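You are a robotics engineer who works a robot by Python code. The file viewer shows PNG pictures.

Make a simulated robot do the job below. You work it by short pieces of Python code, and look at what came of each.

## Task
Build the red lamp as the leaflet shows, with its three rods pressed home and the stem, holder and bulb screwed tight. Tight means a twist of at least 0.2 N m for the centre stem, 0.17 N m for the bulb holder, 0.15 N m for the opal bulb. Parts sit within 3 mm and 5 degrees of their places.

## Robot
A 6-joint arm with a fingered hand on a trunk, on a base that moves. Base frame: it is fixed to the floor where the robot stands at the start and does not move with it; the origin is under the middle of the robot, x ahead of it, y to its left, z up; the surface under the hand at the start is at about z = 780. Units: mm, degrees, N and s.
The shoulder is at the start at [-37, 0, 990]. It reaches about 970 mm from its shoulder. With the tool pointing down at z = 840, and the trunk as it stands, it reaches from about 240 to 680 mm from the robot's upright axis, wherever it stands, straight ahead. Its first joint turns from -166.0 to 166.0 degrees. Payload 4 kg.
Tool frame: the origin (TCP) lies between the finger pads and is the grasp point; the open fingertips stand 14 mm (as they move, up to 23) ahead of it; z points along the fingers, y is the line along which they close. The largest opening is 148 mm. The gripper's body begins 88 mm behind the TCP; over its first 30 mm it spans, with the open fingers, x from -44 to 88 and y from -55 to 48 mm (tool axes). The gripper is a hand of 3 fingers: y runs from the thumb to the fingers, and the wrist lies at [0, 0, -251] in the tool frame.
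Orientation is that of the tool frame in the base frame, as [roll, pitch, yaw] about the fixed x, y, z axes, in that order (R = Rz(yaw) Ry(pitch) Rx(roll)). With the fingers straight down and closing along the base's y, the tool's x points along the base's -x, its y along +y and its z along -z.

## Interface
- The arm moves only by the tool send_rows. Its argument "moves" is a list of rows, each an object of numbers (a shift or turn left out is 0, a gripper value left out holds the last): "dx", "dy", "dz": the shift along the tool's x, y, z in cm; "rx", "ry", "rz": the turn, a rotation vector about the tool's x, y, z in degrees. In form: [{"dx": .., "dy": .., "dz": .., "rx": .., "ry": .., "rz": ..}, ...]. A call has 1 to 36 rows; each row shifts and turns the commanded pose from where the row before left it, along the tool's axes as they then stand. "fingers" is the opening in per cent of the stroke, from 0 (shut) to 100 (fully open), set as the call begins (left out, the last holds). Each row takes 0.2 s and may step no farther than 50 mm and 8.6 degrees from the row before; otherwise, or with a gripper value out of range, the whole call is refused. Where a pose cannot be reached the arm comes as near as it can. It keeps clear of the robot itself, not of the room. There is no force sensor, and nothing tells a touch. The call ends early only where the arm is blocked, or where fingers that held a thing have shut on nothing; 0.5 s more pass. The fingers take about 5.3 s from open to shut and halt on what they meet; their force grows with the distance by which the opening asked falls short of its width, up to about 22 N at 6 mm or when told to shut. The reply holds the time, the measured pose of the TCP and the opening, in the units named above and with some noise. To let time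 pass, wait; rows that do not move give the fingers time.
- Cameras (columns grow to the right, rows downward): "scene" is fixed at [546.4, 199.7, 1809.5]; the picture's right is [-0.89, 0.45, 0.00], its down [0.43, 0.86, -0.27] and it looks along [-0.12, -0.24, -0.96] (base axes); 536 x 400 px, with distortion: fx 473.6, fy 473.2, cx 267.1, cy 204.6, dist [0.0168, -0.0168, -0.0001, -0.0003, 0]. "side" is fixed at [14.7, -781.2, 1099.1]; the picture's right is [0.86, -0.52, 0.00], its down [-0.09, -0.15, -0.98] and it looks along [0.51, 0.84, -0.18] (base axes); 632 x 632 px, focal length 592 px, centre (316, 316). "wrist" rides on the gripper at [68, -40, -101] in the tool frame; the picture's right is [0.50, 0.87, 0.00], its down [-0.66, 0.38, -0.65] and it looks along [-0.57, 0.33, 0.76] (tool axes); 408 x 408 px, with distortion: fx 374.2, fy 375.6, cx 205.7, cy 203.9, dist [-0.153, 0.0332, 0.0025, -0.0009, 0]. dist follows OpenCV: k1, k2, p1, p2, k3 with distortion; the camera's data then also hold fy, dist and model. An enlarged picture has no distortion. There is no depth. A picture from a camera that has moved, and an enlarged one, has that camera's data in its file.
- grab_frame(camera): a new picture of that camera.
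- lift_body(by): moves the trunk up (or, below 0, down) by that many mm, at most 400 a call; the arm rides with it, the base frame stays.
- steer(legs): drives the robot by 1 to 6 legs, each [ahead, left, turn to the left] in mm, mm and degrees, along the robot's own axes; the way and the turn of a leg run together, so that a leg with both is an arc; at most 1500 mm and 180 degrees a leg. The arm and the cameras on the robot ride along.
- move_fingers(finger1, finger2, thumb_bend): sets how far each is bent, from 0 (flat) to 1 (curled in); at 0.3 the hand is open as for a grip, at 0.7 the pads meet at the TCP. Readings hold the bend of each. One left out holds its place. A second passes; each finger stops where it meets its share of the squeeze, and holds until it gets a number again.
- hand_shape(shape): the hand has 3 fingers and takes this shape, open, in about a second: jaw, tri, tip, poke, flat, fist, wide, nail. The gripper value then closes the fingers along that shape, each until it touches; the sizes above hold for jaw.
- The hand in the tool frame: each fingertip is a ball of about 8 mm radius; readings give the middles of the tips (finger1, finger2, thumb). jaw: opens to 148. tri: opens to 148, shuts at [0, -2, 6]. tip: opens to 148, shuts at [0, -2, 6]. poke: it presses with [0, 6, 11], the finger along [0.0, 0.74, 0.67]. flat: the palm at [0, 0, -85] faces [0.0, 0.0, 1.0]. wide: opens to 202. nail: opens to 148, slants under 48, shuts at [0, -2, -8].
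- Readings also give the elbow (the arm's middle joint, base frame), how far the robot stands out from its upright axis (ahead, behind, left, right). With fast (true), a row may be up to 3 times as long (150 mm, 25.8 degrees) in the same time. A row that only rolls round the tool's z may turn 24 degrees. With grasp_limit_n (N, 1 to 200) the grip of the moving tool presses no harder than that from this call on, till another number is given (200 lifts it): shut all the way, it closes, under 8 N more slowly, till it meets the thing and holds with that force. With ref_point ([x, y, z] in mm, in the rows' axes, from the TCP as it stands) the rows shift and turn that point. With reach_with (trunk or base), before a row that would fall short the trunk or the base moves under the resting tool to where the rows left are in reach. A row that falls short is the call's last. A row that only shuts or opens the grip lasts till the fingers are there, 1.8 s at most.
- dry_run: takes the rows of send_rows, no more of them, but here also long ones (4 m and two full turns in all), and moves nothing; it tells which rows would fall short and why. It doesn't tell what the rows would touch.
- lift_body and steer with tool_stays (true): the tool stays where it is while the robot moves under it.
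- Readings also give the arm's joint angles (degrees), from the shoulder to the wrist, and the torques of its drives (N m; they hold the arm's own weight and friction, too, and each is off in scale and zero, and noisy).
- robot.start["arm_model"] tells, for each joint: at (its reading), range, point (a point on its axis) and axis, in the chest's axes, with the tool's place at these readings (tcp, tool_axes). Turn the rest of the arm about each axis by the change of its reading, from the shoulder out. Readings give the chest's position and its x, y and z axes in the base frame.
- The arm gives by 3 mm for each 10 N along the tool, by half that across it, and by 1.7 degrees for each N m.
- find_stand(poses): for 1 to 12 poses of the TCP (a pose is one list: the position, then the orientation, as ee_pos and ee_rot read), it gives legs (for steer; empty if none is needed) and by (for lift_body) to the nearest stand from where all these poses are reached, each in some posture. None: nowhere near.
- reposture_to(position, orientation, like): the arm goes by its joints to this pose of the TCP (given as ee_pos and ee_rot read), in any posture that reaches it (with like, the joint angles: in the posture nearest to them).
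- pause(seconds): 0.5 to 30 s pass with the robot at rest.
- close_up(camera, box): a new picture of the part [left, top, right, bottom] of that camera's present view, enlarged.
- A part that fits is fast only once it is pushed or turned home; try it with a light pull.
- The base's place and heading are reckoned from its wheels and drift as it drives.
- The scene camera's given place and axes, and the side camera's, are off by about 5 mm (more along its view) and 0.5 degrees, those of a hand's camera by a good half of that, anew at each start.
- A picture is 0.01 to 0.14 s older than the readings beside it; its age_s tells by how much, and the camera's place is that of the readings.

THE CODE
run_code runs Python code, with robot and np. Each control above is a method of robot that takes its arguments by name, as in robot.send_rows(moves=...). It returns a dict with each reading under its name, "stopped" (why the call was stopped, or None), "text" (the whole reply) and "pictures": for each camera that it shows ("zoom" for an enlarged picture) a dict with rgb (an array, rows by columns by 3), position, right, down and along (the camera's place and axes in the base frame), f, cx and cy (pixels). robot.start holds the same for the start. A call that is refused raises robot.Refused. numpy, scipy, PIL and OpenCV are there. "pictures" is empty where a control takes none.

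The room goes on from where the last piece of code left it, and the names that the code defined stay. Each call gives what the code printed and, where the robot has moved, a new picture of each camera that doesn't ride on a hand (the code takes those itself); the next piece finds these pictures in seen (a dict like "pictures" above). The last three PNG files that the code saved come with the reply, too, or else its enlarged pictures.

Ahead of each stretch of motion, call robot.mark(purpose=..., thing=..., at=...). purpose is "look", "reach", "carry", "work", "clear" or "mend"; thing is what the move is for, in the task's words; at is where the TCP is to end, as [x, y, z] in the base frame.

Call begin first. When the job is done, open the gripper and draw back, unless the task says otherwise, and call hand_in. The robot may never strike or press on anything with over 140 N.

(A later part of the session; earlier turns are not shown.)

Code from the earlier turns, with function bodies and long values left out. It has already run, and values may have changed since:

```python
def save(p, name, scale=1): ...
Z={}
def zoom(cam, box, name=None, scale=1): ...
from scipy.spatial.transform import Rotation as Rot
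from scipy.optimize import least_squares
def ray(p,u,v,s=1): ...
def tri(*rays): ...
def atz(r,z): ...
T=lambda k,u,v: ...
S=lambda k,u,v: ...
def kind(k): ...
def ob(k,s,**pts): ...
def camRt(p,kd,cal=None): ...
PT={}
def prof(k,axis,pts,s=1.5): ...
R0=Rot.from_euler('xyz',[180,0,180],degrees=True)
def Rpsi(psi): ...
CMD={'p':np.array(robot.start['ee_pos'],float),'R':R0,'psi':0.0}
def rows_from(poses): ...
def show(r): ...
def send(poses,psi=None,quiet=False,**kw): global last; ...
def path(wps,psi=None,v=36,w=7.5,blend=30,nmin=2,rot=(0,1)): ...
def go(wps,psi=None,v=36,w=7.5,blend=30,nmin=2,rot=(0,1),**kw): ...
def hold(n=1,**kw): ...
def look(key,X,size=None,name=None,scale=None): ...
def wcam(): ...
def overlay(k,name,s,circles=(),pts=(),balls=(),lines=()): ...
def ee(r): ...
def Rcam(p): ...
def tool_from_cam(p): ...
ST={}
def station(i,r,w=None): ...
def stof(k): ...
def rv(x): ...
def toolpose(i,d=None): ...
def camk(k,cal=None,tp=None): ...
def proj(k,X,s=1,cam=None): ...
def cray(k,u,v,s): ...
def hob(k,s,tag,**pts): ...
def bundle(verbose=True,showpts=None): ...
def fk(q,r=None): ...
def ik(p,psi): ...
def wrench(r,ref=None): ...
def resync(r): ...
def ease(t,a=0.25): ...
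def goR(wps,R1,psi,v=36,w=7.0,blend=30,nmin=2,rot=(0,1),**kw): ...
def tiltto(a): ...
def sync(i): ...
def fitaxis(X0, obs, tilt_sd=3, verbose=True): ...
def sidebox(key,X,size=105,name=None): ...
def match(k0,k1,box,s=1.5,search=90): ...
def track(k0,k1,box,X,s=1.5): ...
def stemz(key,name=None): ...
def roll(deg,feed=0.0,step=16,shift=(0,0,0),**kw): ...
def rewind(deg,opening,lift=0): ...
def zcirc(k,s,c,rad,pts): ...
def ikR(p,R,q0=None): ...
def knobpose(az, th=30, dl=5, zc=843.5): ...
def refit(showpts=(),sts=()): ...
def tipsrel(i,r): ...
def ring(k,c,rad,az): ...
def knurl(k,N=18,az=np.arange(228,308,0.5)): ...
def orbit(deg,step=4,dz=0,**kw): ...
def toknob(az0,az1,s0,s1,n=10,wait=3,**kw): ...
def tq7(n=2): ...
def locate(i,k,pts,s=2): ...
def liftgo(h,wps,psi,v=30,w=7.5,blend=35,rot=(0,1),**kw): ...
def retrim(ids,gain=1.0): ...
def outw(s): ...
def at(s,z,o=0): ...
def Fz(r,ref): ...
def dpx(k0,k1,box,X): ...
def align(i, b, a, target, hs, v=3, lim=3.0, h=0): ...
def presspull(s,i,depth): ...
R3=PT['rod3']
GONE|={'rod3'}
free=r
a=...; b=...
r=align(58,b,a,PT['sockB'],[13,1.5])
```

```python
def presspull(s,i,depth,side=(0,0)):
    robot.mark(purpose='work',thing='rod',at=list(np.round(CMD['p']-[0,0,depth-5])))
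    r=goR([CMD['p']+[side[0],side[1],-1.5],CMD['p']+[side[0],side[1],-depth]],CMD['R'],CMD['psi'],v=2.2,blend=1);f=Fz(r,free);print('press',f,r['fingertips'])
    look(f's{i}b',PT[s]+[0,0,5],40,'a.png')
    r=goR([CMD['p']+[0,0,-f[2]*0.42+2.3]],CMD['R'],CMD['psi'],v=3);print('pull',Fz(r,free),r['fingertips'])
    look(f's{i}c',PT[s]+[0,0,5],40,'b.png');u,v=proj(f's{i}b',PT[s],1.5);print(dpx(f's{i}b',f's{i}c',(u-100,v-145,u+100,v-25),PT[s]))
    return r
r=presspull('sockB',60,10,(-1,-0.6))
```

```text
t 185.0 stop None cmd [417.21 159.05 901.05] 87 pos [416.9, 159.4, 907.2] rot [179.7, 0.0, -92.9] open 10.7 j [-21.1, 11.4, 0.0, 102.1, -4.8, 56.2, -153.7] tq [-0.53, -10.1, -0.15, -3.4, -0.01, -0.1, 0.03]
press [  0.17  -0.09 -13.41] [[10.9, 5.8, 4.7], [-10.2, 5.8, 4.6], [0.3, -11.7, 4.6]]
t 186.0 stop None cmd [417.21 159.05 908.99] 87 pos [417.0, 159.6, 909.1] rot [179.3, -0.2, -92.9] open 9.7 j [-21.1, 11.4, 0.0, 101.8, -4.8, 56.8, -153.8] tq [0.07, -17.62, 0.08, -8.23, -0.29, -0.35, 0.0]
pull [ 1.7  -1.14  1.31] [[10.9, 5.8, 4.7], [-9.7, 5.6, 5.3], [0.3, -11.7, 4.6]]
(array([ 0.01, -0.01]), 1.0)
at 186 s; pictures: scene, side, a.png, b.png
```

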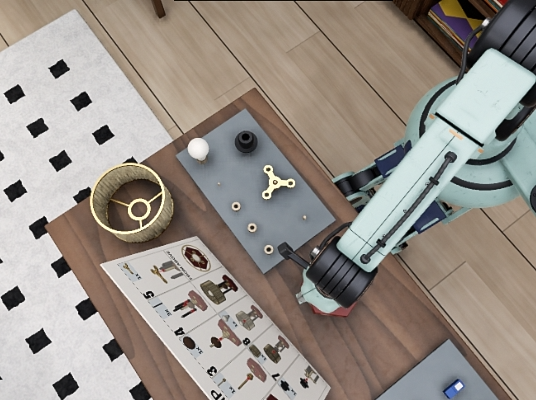

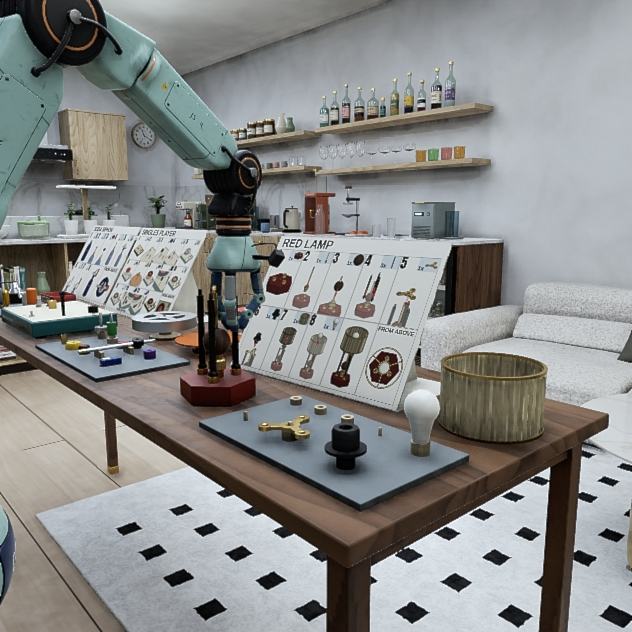

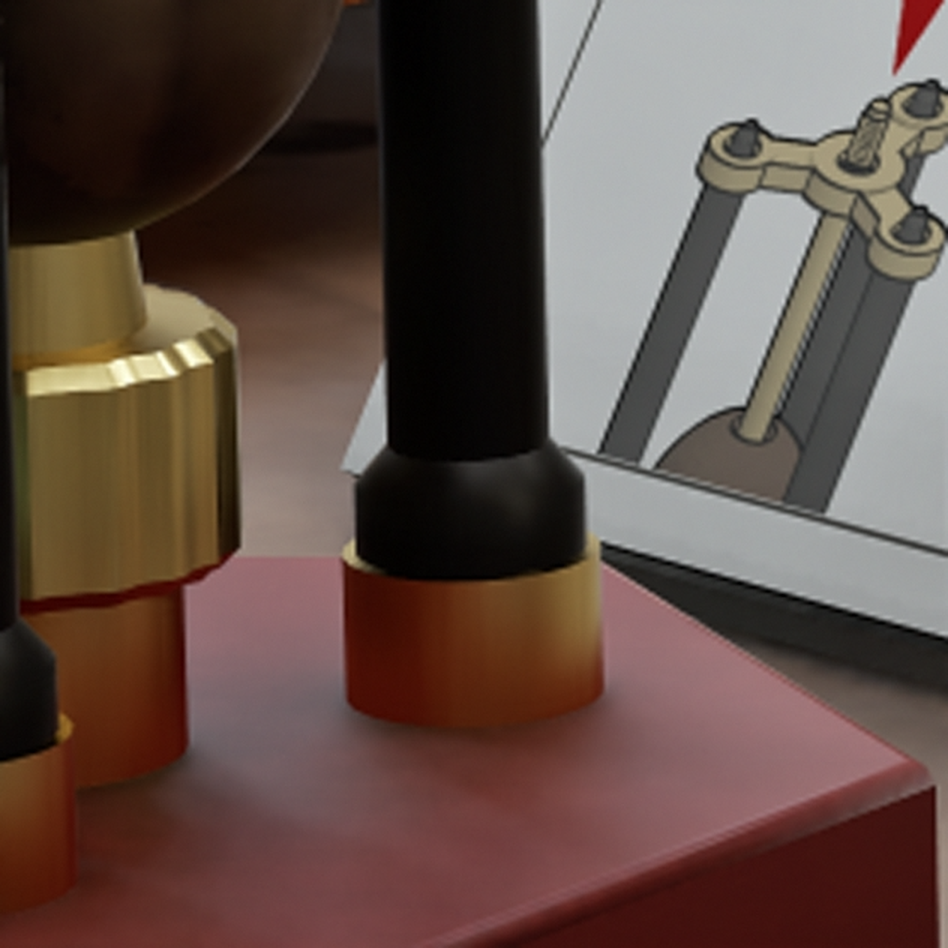

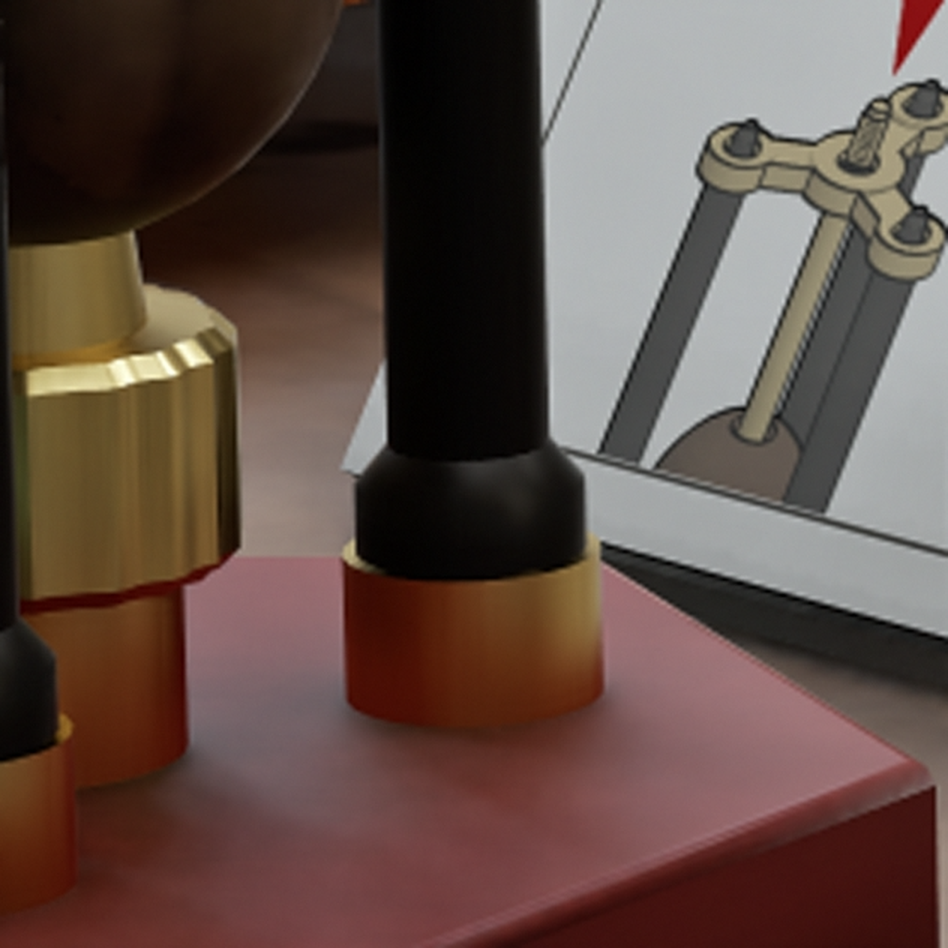

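```python
r=goR([CMD['p']+[0,0,1.6]],CMD['R'],CMD['psi'],v=3);print('pull',Fz(r,free))
look('s60d',PT['sockB']+[0,0,5],40);u,v=proj('s60b',PT['sockB'],1.5);d,m=dpx('s60b','s60d',(u-100,v-145,u+100,v-25),PT['sockB']);print(d,m);assert abs(d[1])<0.1
robot.mark(purpose='clear',thing='rod',at=list(np.round(at('sockB',1005))))
r=hold(1,fingers=17,quiet=True)
SP=(PT['sp1']+PT['sp2']+PT['sp3'])/3;print(SP,[np.degrees(np.arctan2(*(PT[n]-SP)[1::-1])).round(2) for n in ('sp1','sp2','sp3')])
CMD['p']=CMD['p']+[-0.6,0,0]
robot.mark(purpose='reach',thing='three-armed plate',at=list(np.round(SP+[0,0,3])))
r=goR([CMD['p']*[1,1,0]+[0,0,1025],[395,20,1005],[SP[0],SP[1],930],[SP[0],SP[1],842]],Rpsi(60),60,blend=34,rot=(0.3,0.95),fingers=29);station(61,r);free=r
look('w61a',SP,300,'a.png');look('s61a',[382,160,940],90,'b.png');look('t61a',[382,160,920],70,'c.png')
```

```text
t 186.6 stop None cmd [417.21 159.05 910.59] 87 pos [416.5, 159.1, 909.5] rot [179.3, -0.2, -92.9] open 9.5 j [-21.1, 11.2, 0.0, 102.0, -4.8, 56.7, -153.8] tq [0.24, -19.06, -0.46, -8.06, -0.41, 0.18, 0.0]
pull [-0.09 -2.49  4.09]
[ 0.   -0.01] 1.0
[385.69 -96.6  810.87] [np.float64(150.04), np.float64(-89.71), np.float64(29.98)]
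t 191.6 stop None cmd [385.69 -96.6  842.  ] 60 pos [384.5, -96.2, 843.5] rot [-179.8, -0.2, -119.8] open 43.8 j [13.6, 10.4, 0.0, 116.1, 3.6, 42.2, -166.2] tq [0.88, -15.09, -0.55, -6.9, 0.15, -0.17, -0.02]
station 61 ee-cmd [-1.19  0.4   1.5 ] cam-cmd [ 1.78 -0.15 -0.14] rot err [-0.39 -0.    0.19]
at 192 s; pictures: scene, side, a.png, b.png, c.png
```

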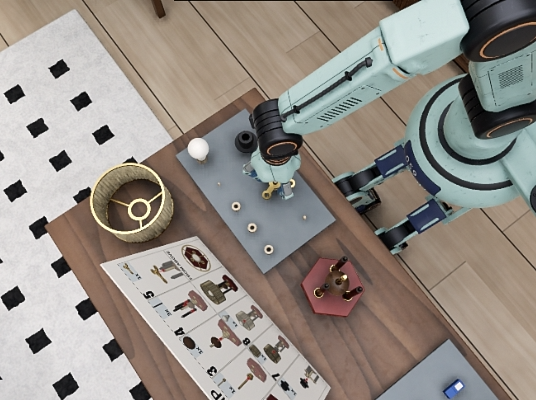

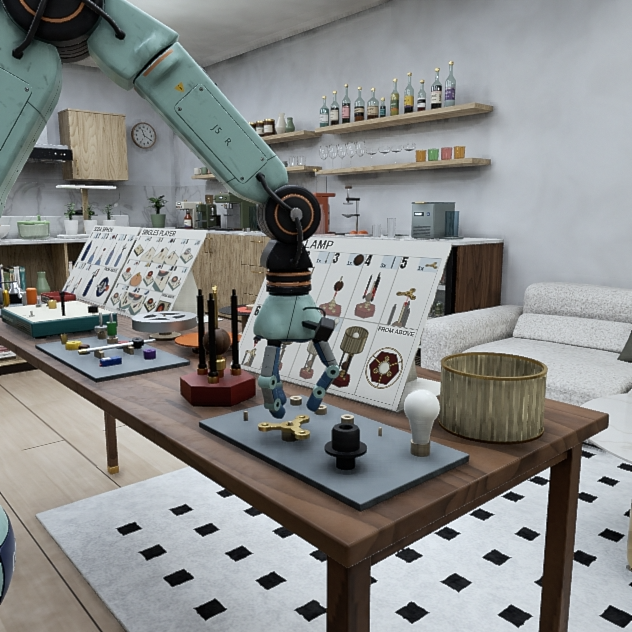

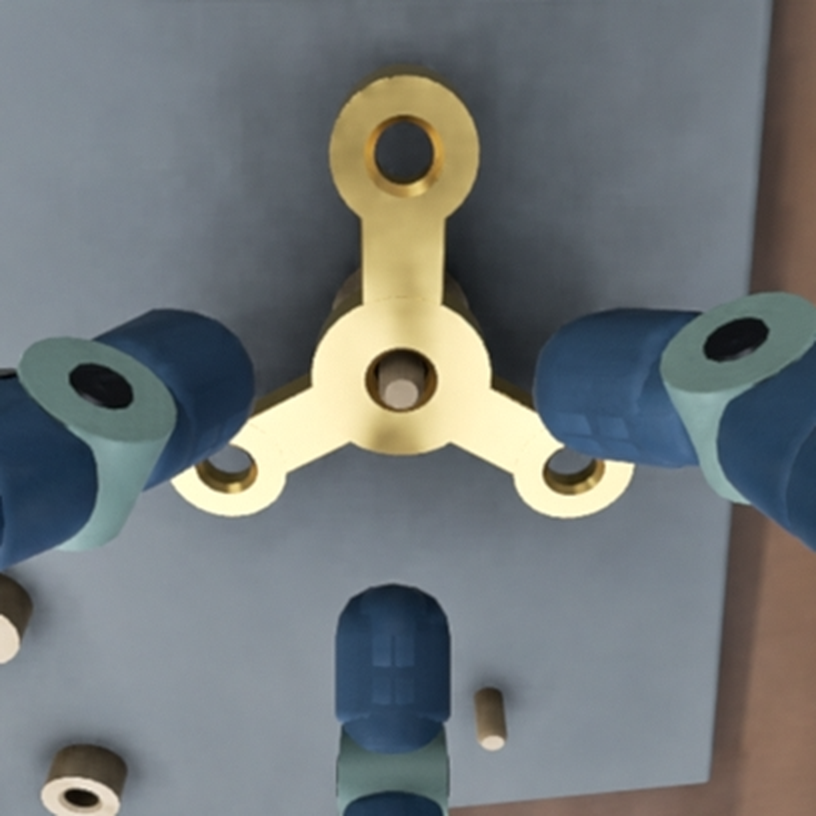

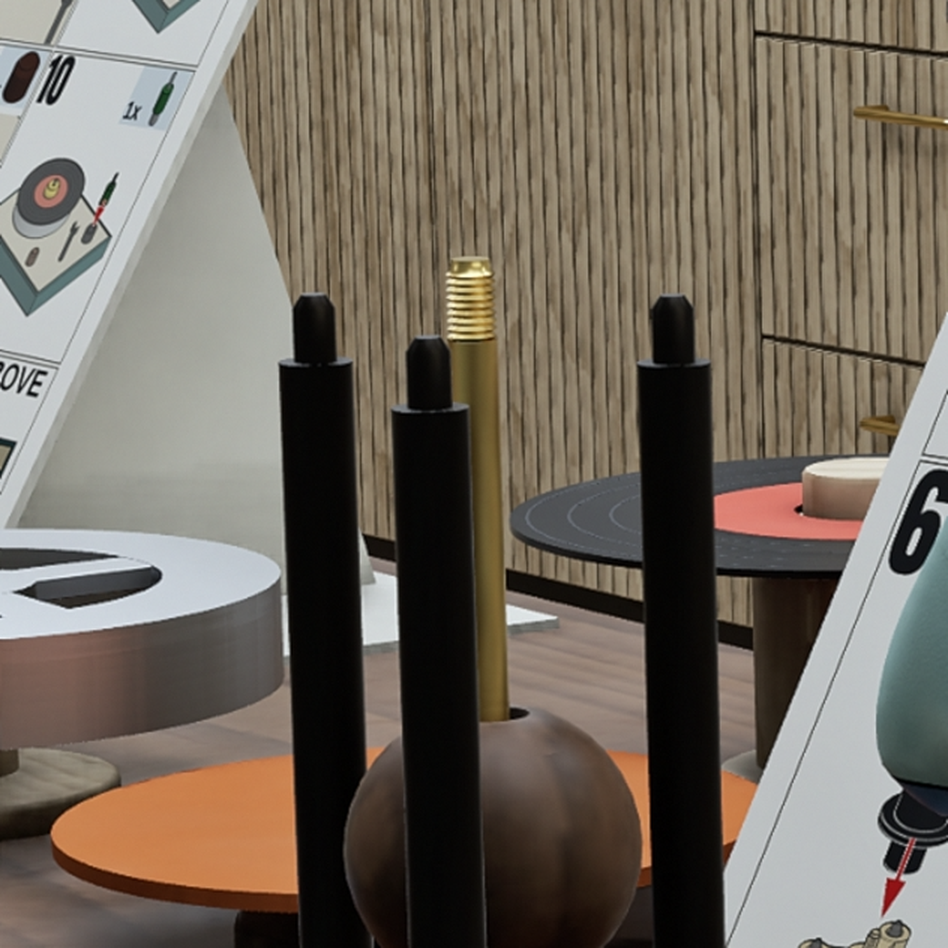

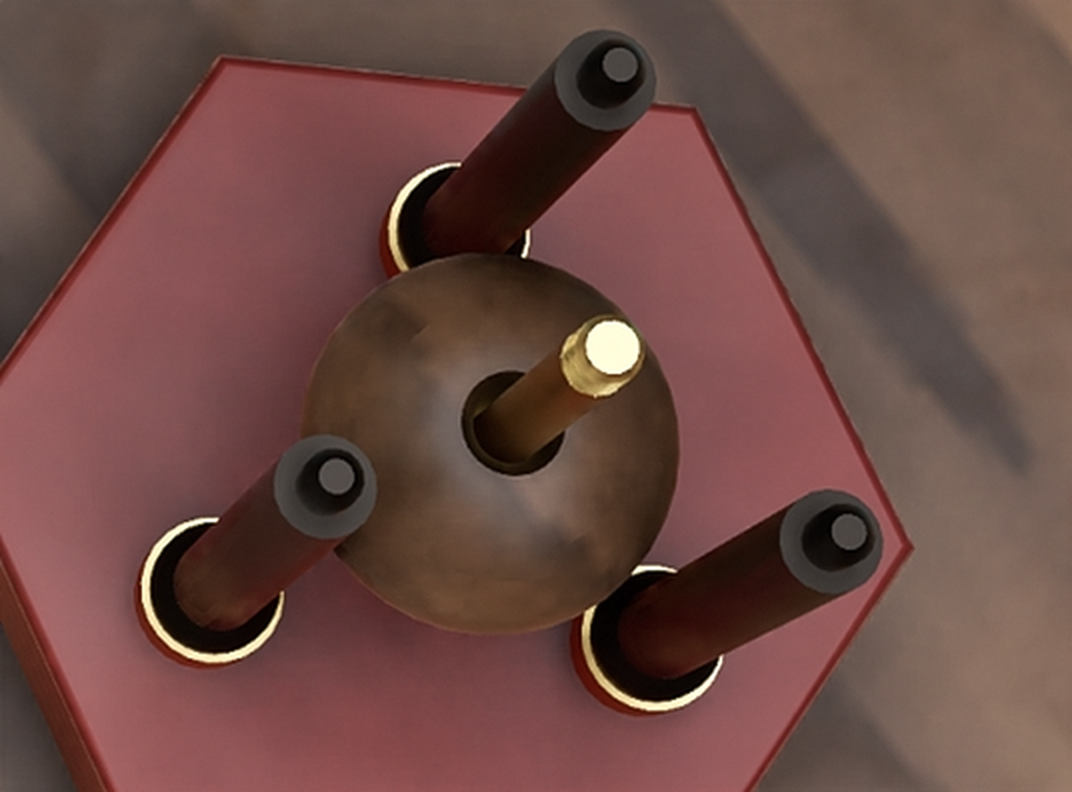

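```python
for n,a_,b_ in [('pinA',(620,64),(427,338)),('pinB',(336,475),(671,296)),('pinC',(849,531),(313,295)),('topS',(612,347),(470,260))]:
    X,e=tri(cray('t61a',*a_,2),cray('s61a',*b_,1.5));PT[n]=X;print(n,X,e[0].round(2))
locate(61,'w61a',[(404,155),(401,393),(709,781)])
p,R=toolpose(61);CMD['p']=CMD['p']+0.7*(p-CMD['p']);CMD['R']=Rot.from_rotvec([-0.25,0.03,0.1],degrees=True)*CMD['R']
r=goR([[SP[0],SP[1],830],[SP[0],SP[1],813.4]],Rpsi(60),60,v=10,fingers=25);station(62,r);free=r
look('w62a',SP,300,'a.png');look('s62a',SP+[0,0,15],90,'b.png')
```

```text
pinA [363.82 131.76 967.39] 0.02
pinB [416.17 158.63 967.4 ] 0.05
pinC [366.81 190.6  967.37] 0.03
topS [382.34 160.36 975.32] 0.02
locate ['sp2', 'peg', 'mat1'] d [ 0.33  0.27 -0.35 -0.04 -0.03  0.02] res [-0.03  0.04  0.01 -0.01 -0.   -0.04] true-cmd [1.07 0.32 0.09]
t 192.7 stop None cmd [385.69 -96.6  813.4 ] 60 pos [385.2, -98.5, 813.1] rot [179.8, 0.1, -120.1] open 36.1 j [13.8, 13.6, 0.0, 117.2, 4.7, 38.2, -167.0] tq [0.18, -16.64, 0.16, -5.58, 0.01, -0.11, 0.03]
station 62 ee-cmd [-0.49 -1.9  -0.3 ] cam-cmd [ 0.3  -0.55 -0.52] rot err [ 0.27  0.1  -0.18]
at 193 s; pictures: scene, side, a.png, b.png
```

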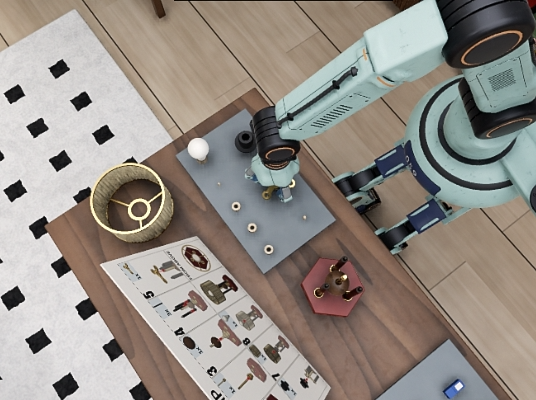

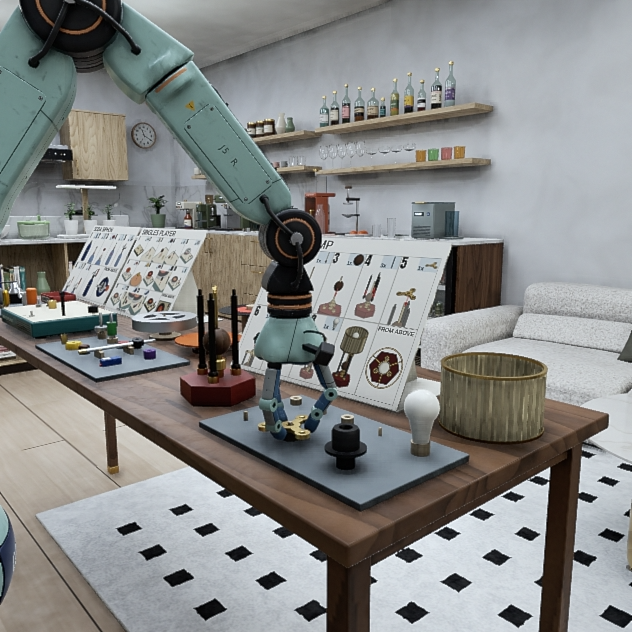

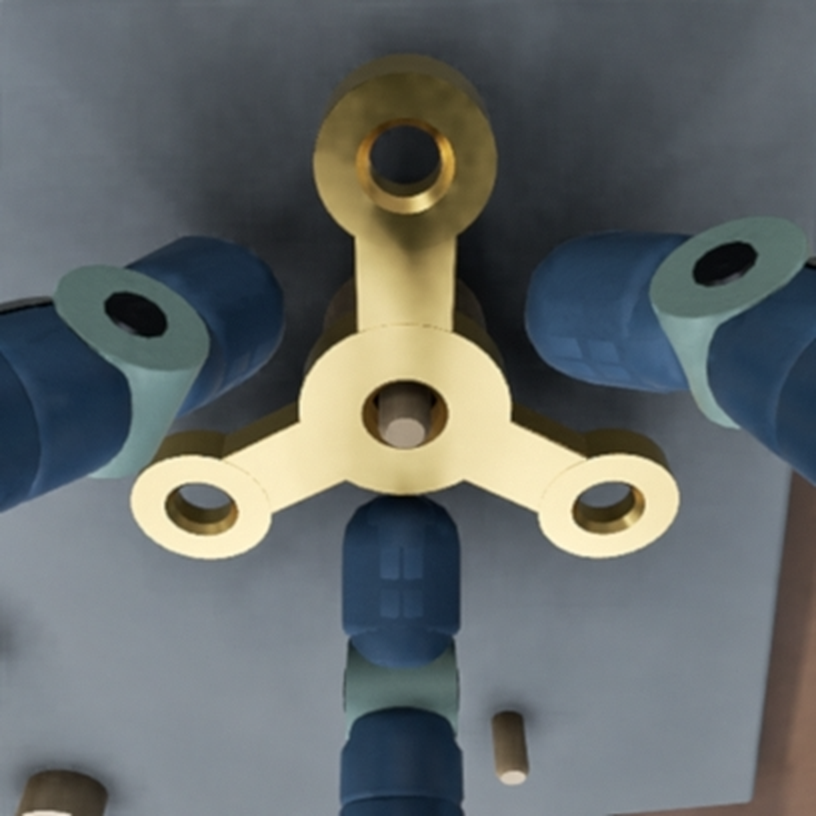

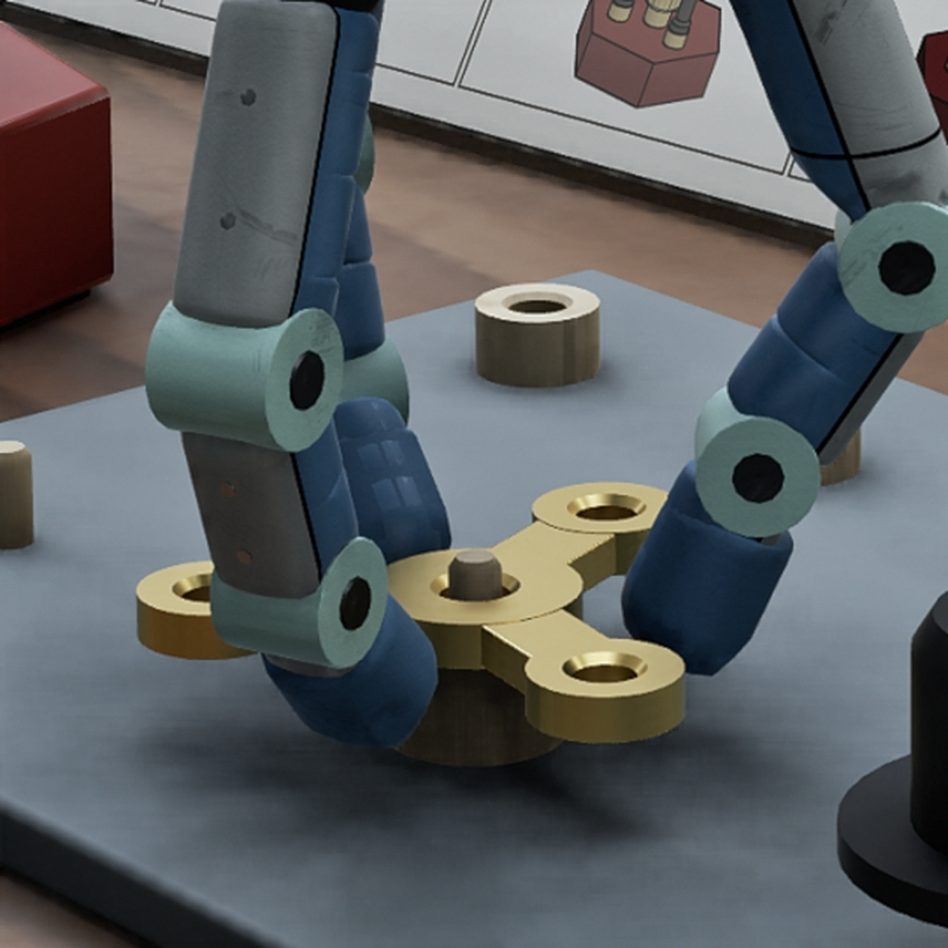

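```python
locate(62,'w62a',[(405,166),(404,432),(201,508),(609,507)]);print(toolpose(62)[0]-SP)
r=hold(1,fingers=0,grasp_limit_n=6);station(63,r);print(r['fingertips'])
look('s63a',SP+[0,0,15],90,'c.png')
GONE|={'sp1','sp2','sp3'}
robot.mark(purpose='carry',thing='three-armed plate',at=[382,160,966])
r=go([CMD['p']+[0,0,16]],v=5);station(64,r);print(r['fingertips'])
look('w64a',SP+[0,0,16],300,'a.png');look('s64a',SP+[0,0,15],90,'b.png')
```

```text
locate ['sp2', 'peg', 'sp3', 'sp1'] d [0.1  0.39 0.57 0.02 0.02 0.03] res [-0.1  -0.07 -0.01 -0.02  0.1   0.01  0.01  0.12] true-cmd [ 0.12 -0.63  0.13]
[ 0.12 -0.63  2.65]
t 193.9 stop None cmd [385.69 -96.6  813.4 ] 60 pos [385.1, -98.5, 813.0] rot [179.9, 0.1, -120.1] open 22.9 j [13.7, 13.6, 0.0, 117.3, 4.6, 38.1, -167.0] tq [0.89, -16.3, -0.48, -5.98, 0.03, -0.09, 0.03]
station 63 ee-cmd [-0.59 -1.9  -0.4 ] cam-cmd [ 0.17 -0.62 -0.67] rot err [ 0.24  0.09 -0.14]
[[17.1, 9.5, 5.7], [-17.5, 11.6, 6.4], [0.1, -17.8, 6.0]]
t 195.3 stop None cmd [385.69 -96.6  829.4 ] 60 pos [385.9, -97.1, 830.1] rot [179.9, 0.1, -120.1] open 23.2 j [13.9, 11.8, 0.0, 116.6, 4.4, 40.6, -166.9] tq [0.38, -16.38, -0.61, -6.43, -0.01, -0.01, 0.02]
station 64 ee-cmd [ 0.21 -0.5   0.7 ] cam-cmd [ 1.6  -0.72 -1.05] rot err [ 0.18  0.03 -0.16]
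[[15.4, 10.3, 6.6], [-17.5, 11.6, 6.4], [0.1, -17.8, 6.0]]
at 195 s; pictures: scene, side, c.png, a.png, b.png
```

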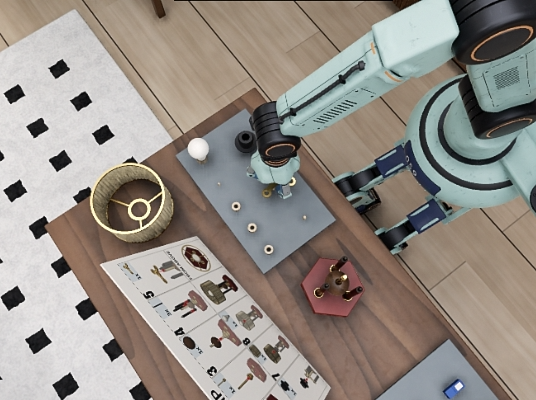

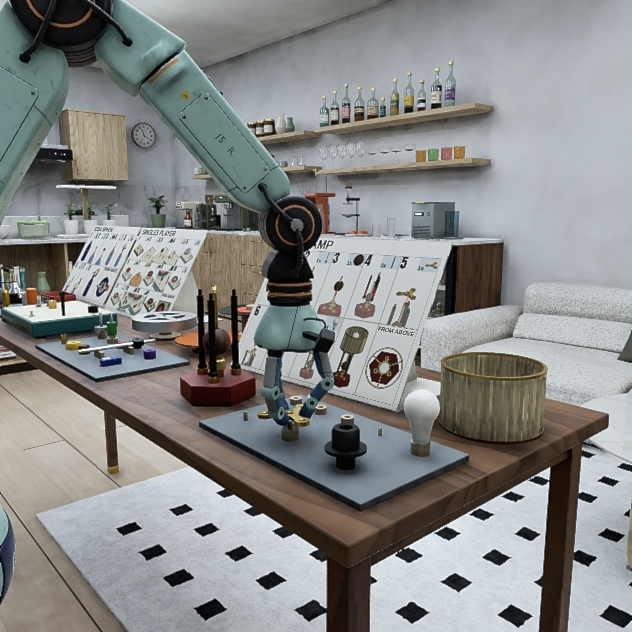

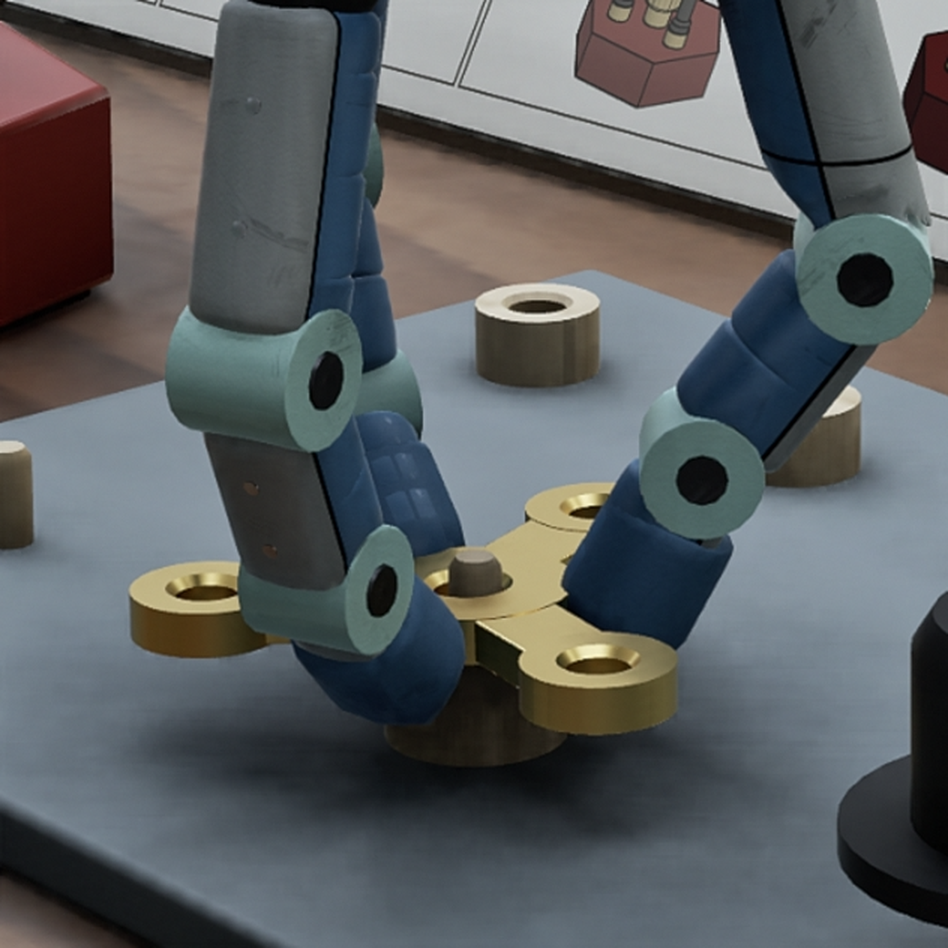

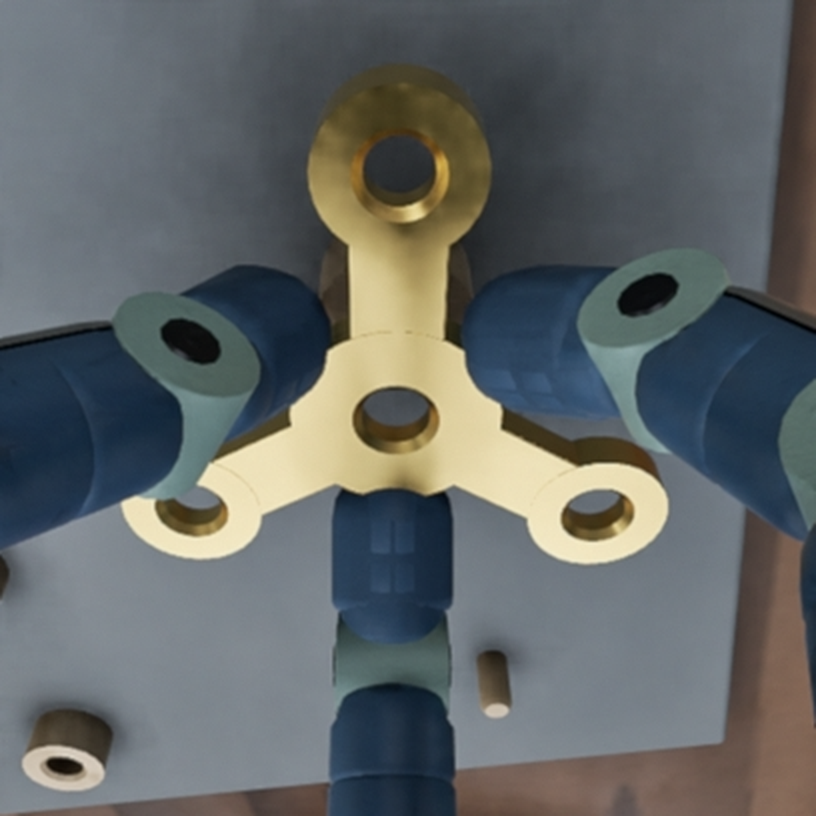

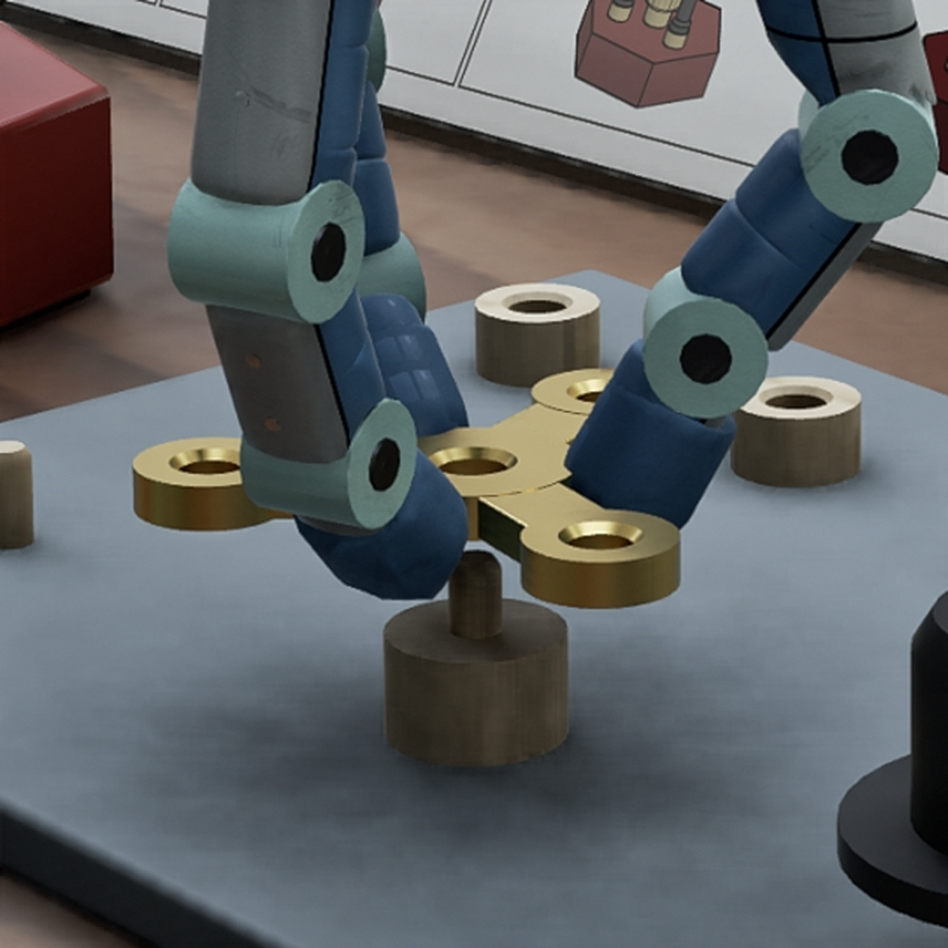

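```python
SPM={'c':[0,0,0],**{k:[34.0*np.cos(np.radians(a)),34.0*np.sin(np.radians(a)),0] for k,a in (('n',0),('l',120),('r',240))}}
def fitspider(X0,az0,obs):
    def res(x):
        R=rv([x[3],x[4],0])@rv([0,0,x[5]]);out=[]
        for k,s,n,uv in obs:
            X=x[:3]+R@SPM[n];out+=list((proj(k,X,s)-uv)/s/Z[k]['f']*np.linalg.norm(X-camk(k)[1]))
        return np.array(out)
    s=least_squares(res,np.r_[X0,0,0,az0]);print('spider',s.x,'res',s.fun);assert np.abs(s.fun).max()<0.7
    return s.x[:3],Rot.from_matrix(rv([s.x[3],s.x[4],0])@rv([0,0,s.x[5]]))
c,Rs=fitspider(SP+[0,0,16],-90,[('w64a',2,'n',(400,177)),('w64a',2,'c',(396,419)),('w64a',2,'r',(598,514)),('w64a',2,'l',(193,512)),('s64a',1.5,'n',(601,533)),('s64a',1.5,'c',(471,459)),('s64a',1.5,'r',(208,461))])
PC=(PT['pinA']+PT['pinB']+PT['pinC'])/3;azA=np.mean([np.degrees(np.arctan2(*(PT[n]-PC)[1::-1]))-o for n,o in (('pinA',0),('pinB',120),('pinC',240))]);print(PC,azA)
def spider_cmd(i,c,Rs,z,g=1.0):
    p,R=toolpose(i);Q=Rot.from_euler('z',azA,degrees=True)*Rs.inv()
    return np.array([PC[0],PC[1],z])+Q.apply(p-c)+g*(CMD['p']-p),Q*CMD['R']
pt,Rt=spider_cmd(64,c,Rs,987,0.6);print(pt,(Rt*R0.inv()).as_rotvec(degrees=True))
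r=goR([CMD['p']*[1,1,0]+[0,0,900],[384,40,1015],pt+[0,0,30],pt],Rt,27,v=28,blend=30,rot=(0.1,0.85));assert not r['stopped']
station(65,r);free=r
look('w65a',PC+[0,0,15],320,'a.png');look('s65a',PC+[0,0,15],70,'b.png')
```

```text
spider [386.16 -95.6  827.28  -1.1    0.4  -90.35] res [ 0.11  0.08  0.22  0.38  0.26  0.21  0.03 -0.02  0.05  0.06  0.29  0.18  0.44  0.2 ]
[382.27 160.33 967.39] -122.88591922684897
[381.23 158.96 988.92] [ 0.47 -1.08 27.46]
t 199.5 stop None cmd [381.23 158.96 988.92] 27 pos [382.1, 157.0, 989.2] rot [179.8, 1.4, -152.5] open 22.9 j [-23.4, 0.6, 0.0, 103.2, -4.7, 64.2, -92.6] tq [-0.9, -13.77, -0.44, -8.23, 0.01, -0.1, -0.03]
station 65 ee-cmd [ 0.87 -1.96  0.28] cam-cmd [ 0.82 -1.28 -0.76] rot err [ 0.23 -0.19  0.07]
at 200 s; pictures: scene, side, a.png, b.png
```

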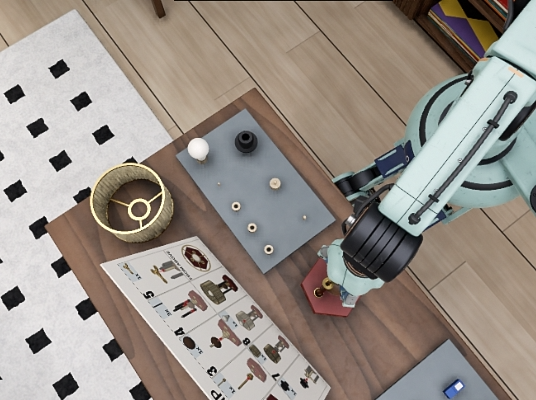

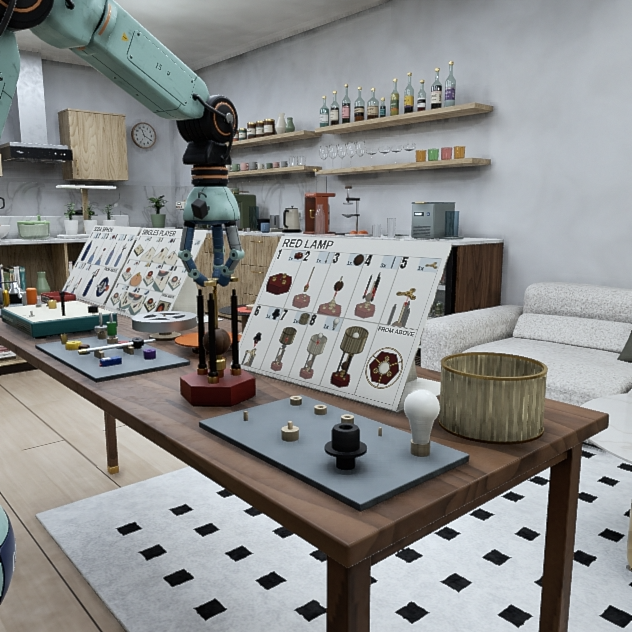

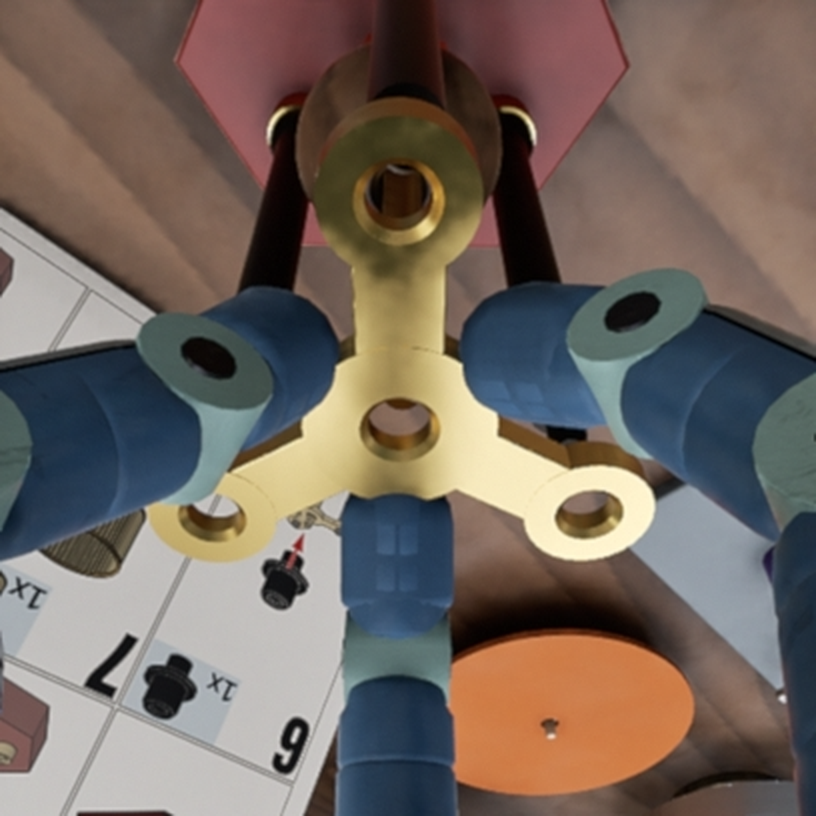

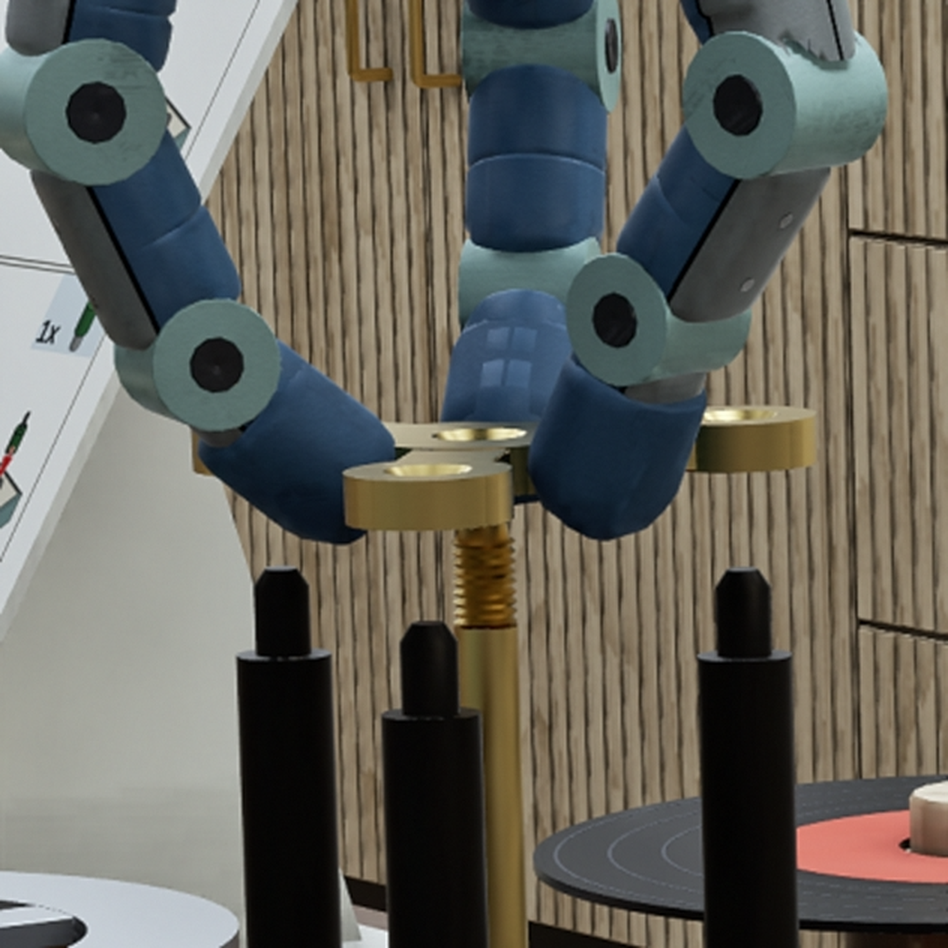

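```python
def locate2(i,k,pts=(),cyls=(),s=2):
    def res(x):
        cam=camk(k,None,{i:toolpose(i,x)});R,t=cam;out=[];p=Z[k]
        for X,uv in pts: out+=list((proj(k,X,s,cam)-uv)/s/p['f']*np.linalg.norm(X-t)/0.25)
        for X,rad,uvs in cyls:
            for u,v in uvs:
                d=R@np.array([((u+.5)/s-.5-p['cx'])/p['f'],((v+.5)/s-.5-p['cy'])/p['f'],1]);n=np.cross(d,[0,0,1]);out.append((abs((X-t)@n)/np.linalg.norm(n)-rad)/0.15)
        return np.r_[out,x/[.6,.6,.6,.1,.1,.1]]
    sol=least_squares(res,np.zeros(6));ST[i]['d']=sol.x;print('locate d',sol.x,'res(sig)',sol.fun[:-6],'true-cmd',toolpose(i)[0]-CMD['p'])
    assert np.abs(sol.x[:3]).max()<2.5 and np.abs(sol.fun[:-6]).max()<5
RA,RB,RC=[(PT['sock'+n]+2*PT['pin'+n])/3 for n in 'ABC']
locate2(65,'w65a',cyls=[(RA,5.9,[(372,25),(438,25)]),(RB,5.9,[(245,270),(298,270)]),(RC,5.9,[(504,270),(558,270)])])
c,Rs=fitspider(PC+[0,0,19],azA,[('w65a',2,'n',(399,202)),('w65a',2,'c',(400,429)),('w65a',2,'r',(589,514)),('w65a',2,'l',(212,517)),('s65a',1.5,'n',(427,470)),('s65a',1.5,'c',(480,433)),('s65a',1.5,'l',(737,414))])
print(c-PC)
overlay('w65a','a.png',2,circles=[(PT[n],2.1) for n in('pinA','pinB','pinC')]+[(PT[n],9.5) for n in('sockB','sockC')]+[(PT['topS'],3)]+[(PT[n]-[0,0,11],5.9) for n in('pinA','pinB','pinC')])
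```

```text
locate d [-0.95 -0.7   0.   -0.02  0.04 -0.04] res(sig) [ 1.9   1.28 -1.81 -0.29  0.28 -0.75] true-cmd [-0.12 -2.22 -0.39]
spider [ 381.34  157.99  986.8     0.07   -0.97 -121.93] res [-0.06 -0.14 -0.06  0.12  0.04  0.04 -0.18  0.16 -0.06 -0.09 -0.15  0.18 -0.05  0.11]
[-0.93 -2.34 19.41]
at 200 s; pictures: a.png
```

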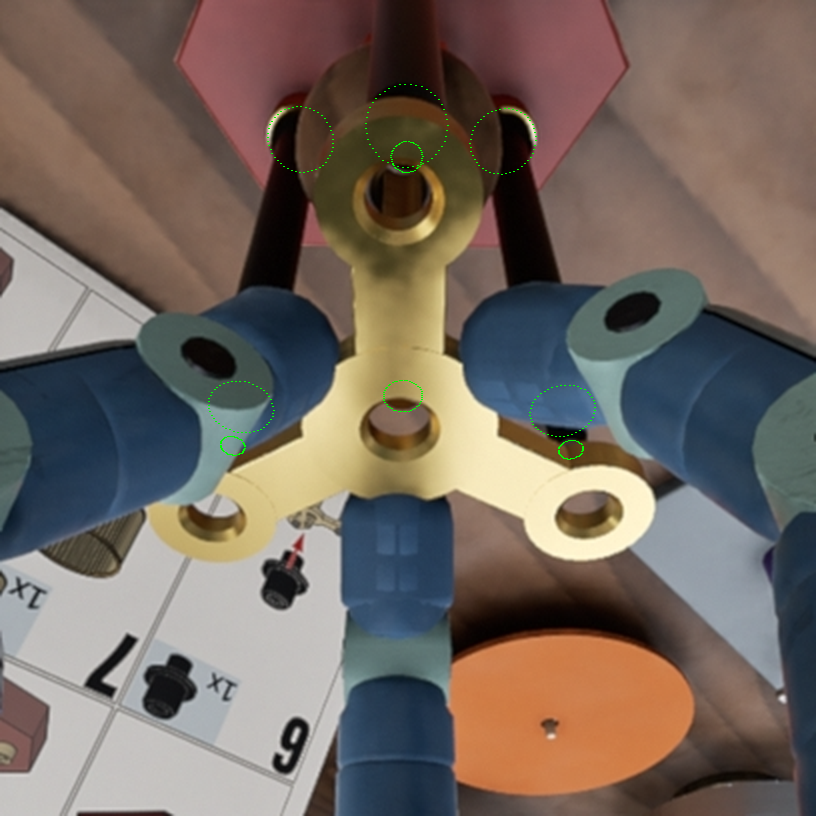

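```python
c=c+[0.15,0.3,0]
pt,Rt=spider_cmd(65,c,Rs,976)
r=goR([pt+[0,0,8],pt],Rt,27,v=2.6,blend=1.5,rot=(0,0.4));station(66,r);print(Fz(r,free))
look('w66a',PC+[0,0,5],320,'a.png');look('s66a',PC+[0,0,15],70,'b.png')
```

```text
t 201.0 stop None cmd [382.02 161.01 978.12] 27 pos [381.2, 160.4, 981.2] rot [179.4, 0.6, -153.4] open 21.0 j [-23.4, 1.9, 0.0, 103.2, -4.4, 63.8, -91.9] tq [-1.05, -14.69, -0.06, -7.66, -0.05, -0.1, 0.05]
station 66 ee-cmd [-0.82 -0.61  3.08] cam-cmd [ 0.08 -0.42 -0.2 ] rot err [ 0.18 -0.12  0.13]
[-0.2  -0.26 -0.04]
at 201 s; pictures: scene, side, a.png, b.png
```

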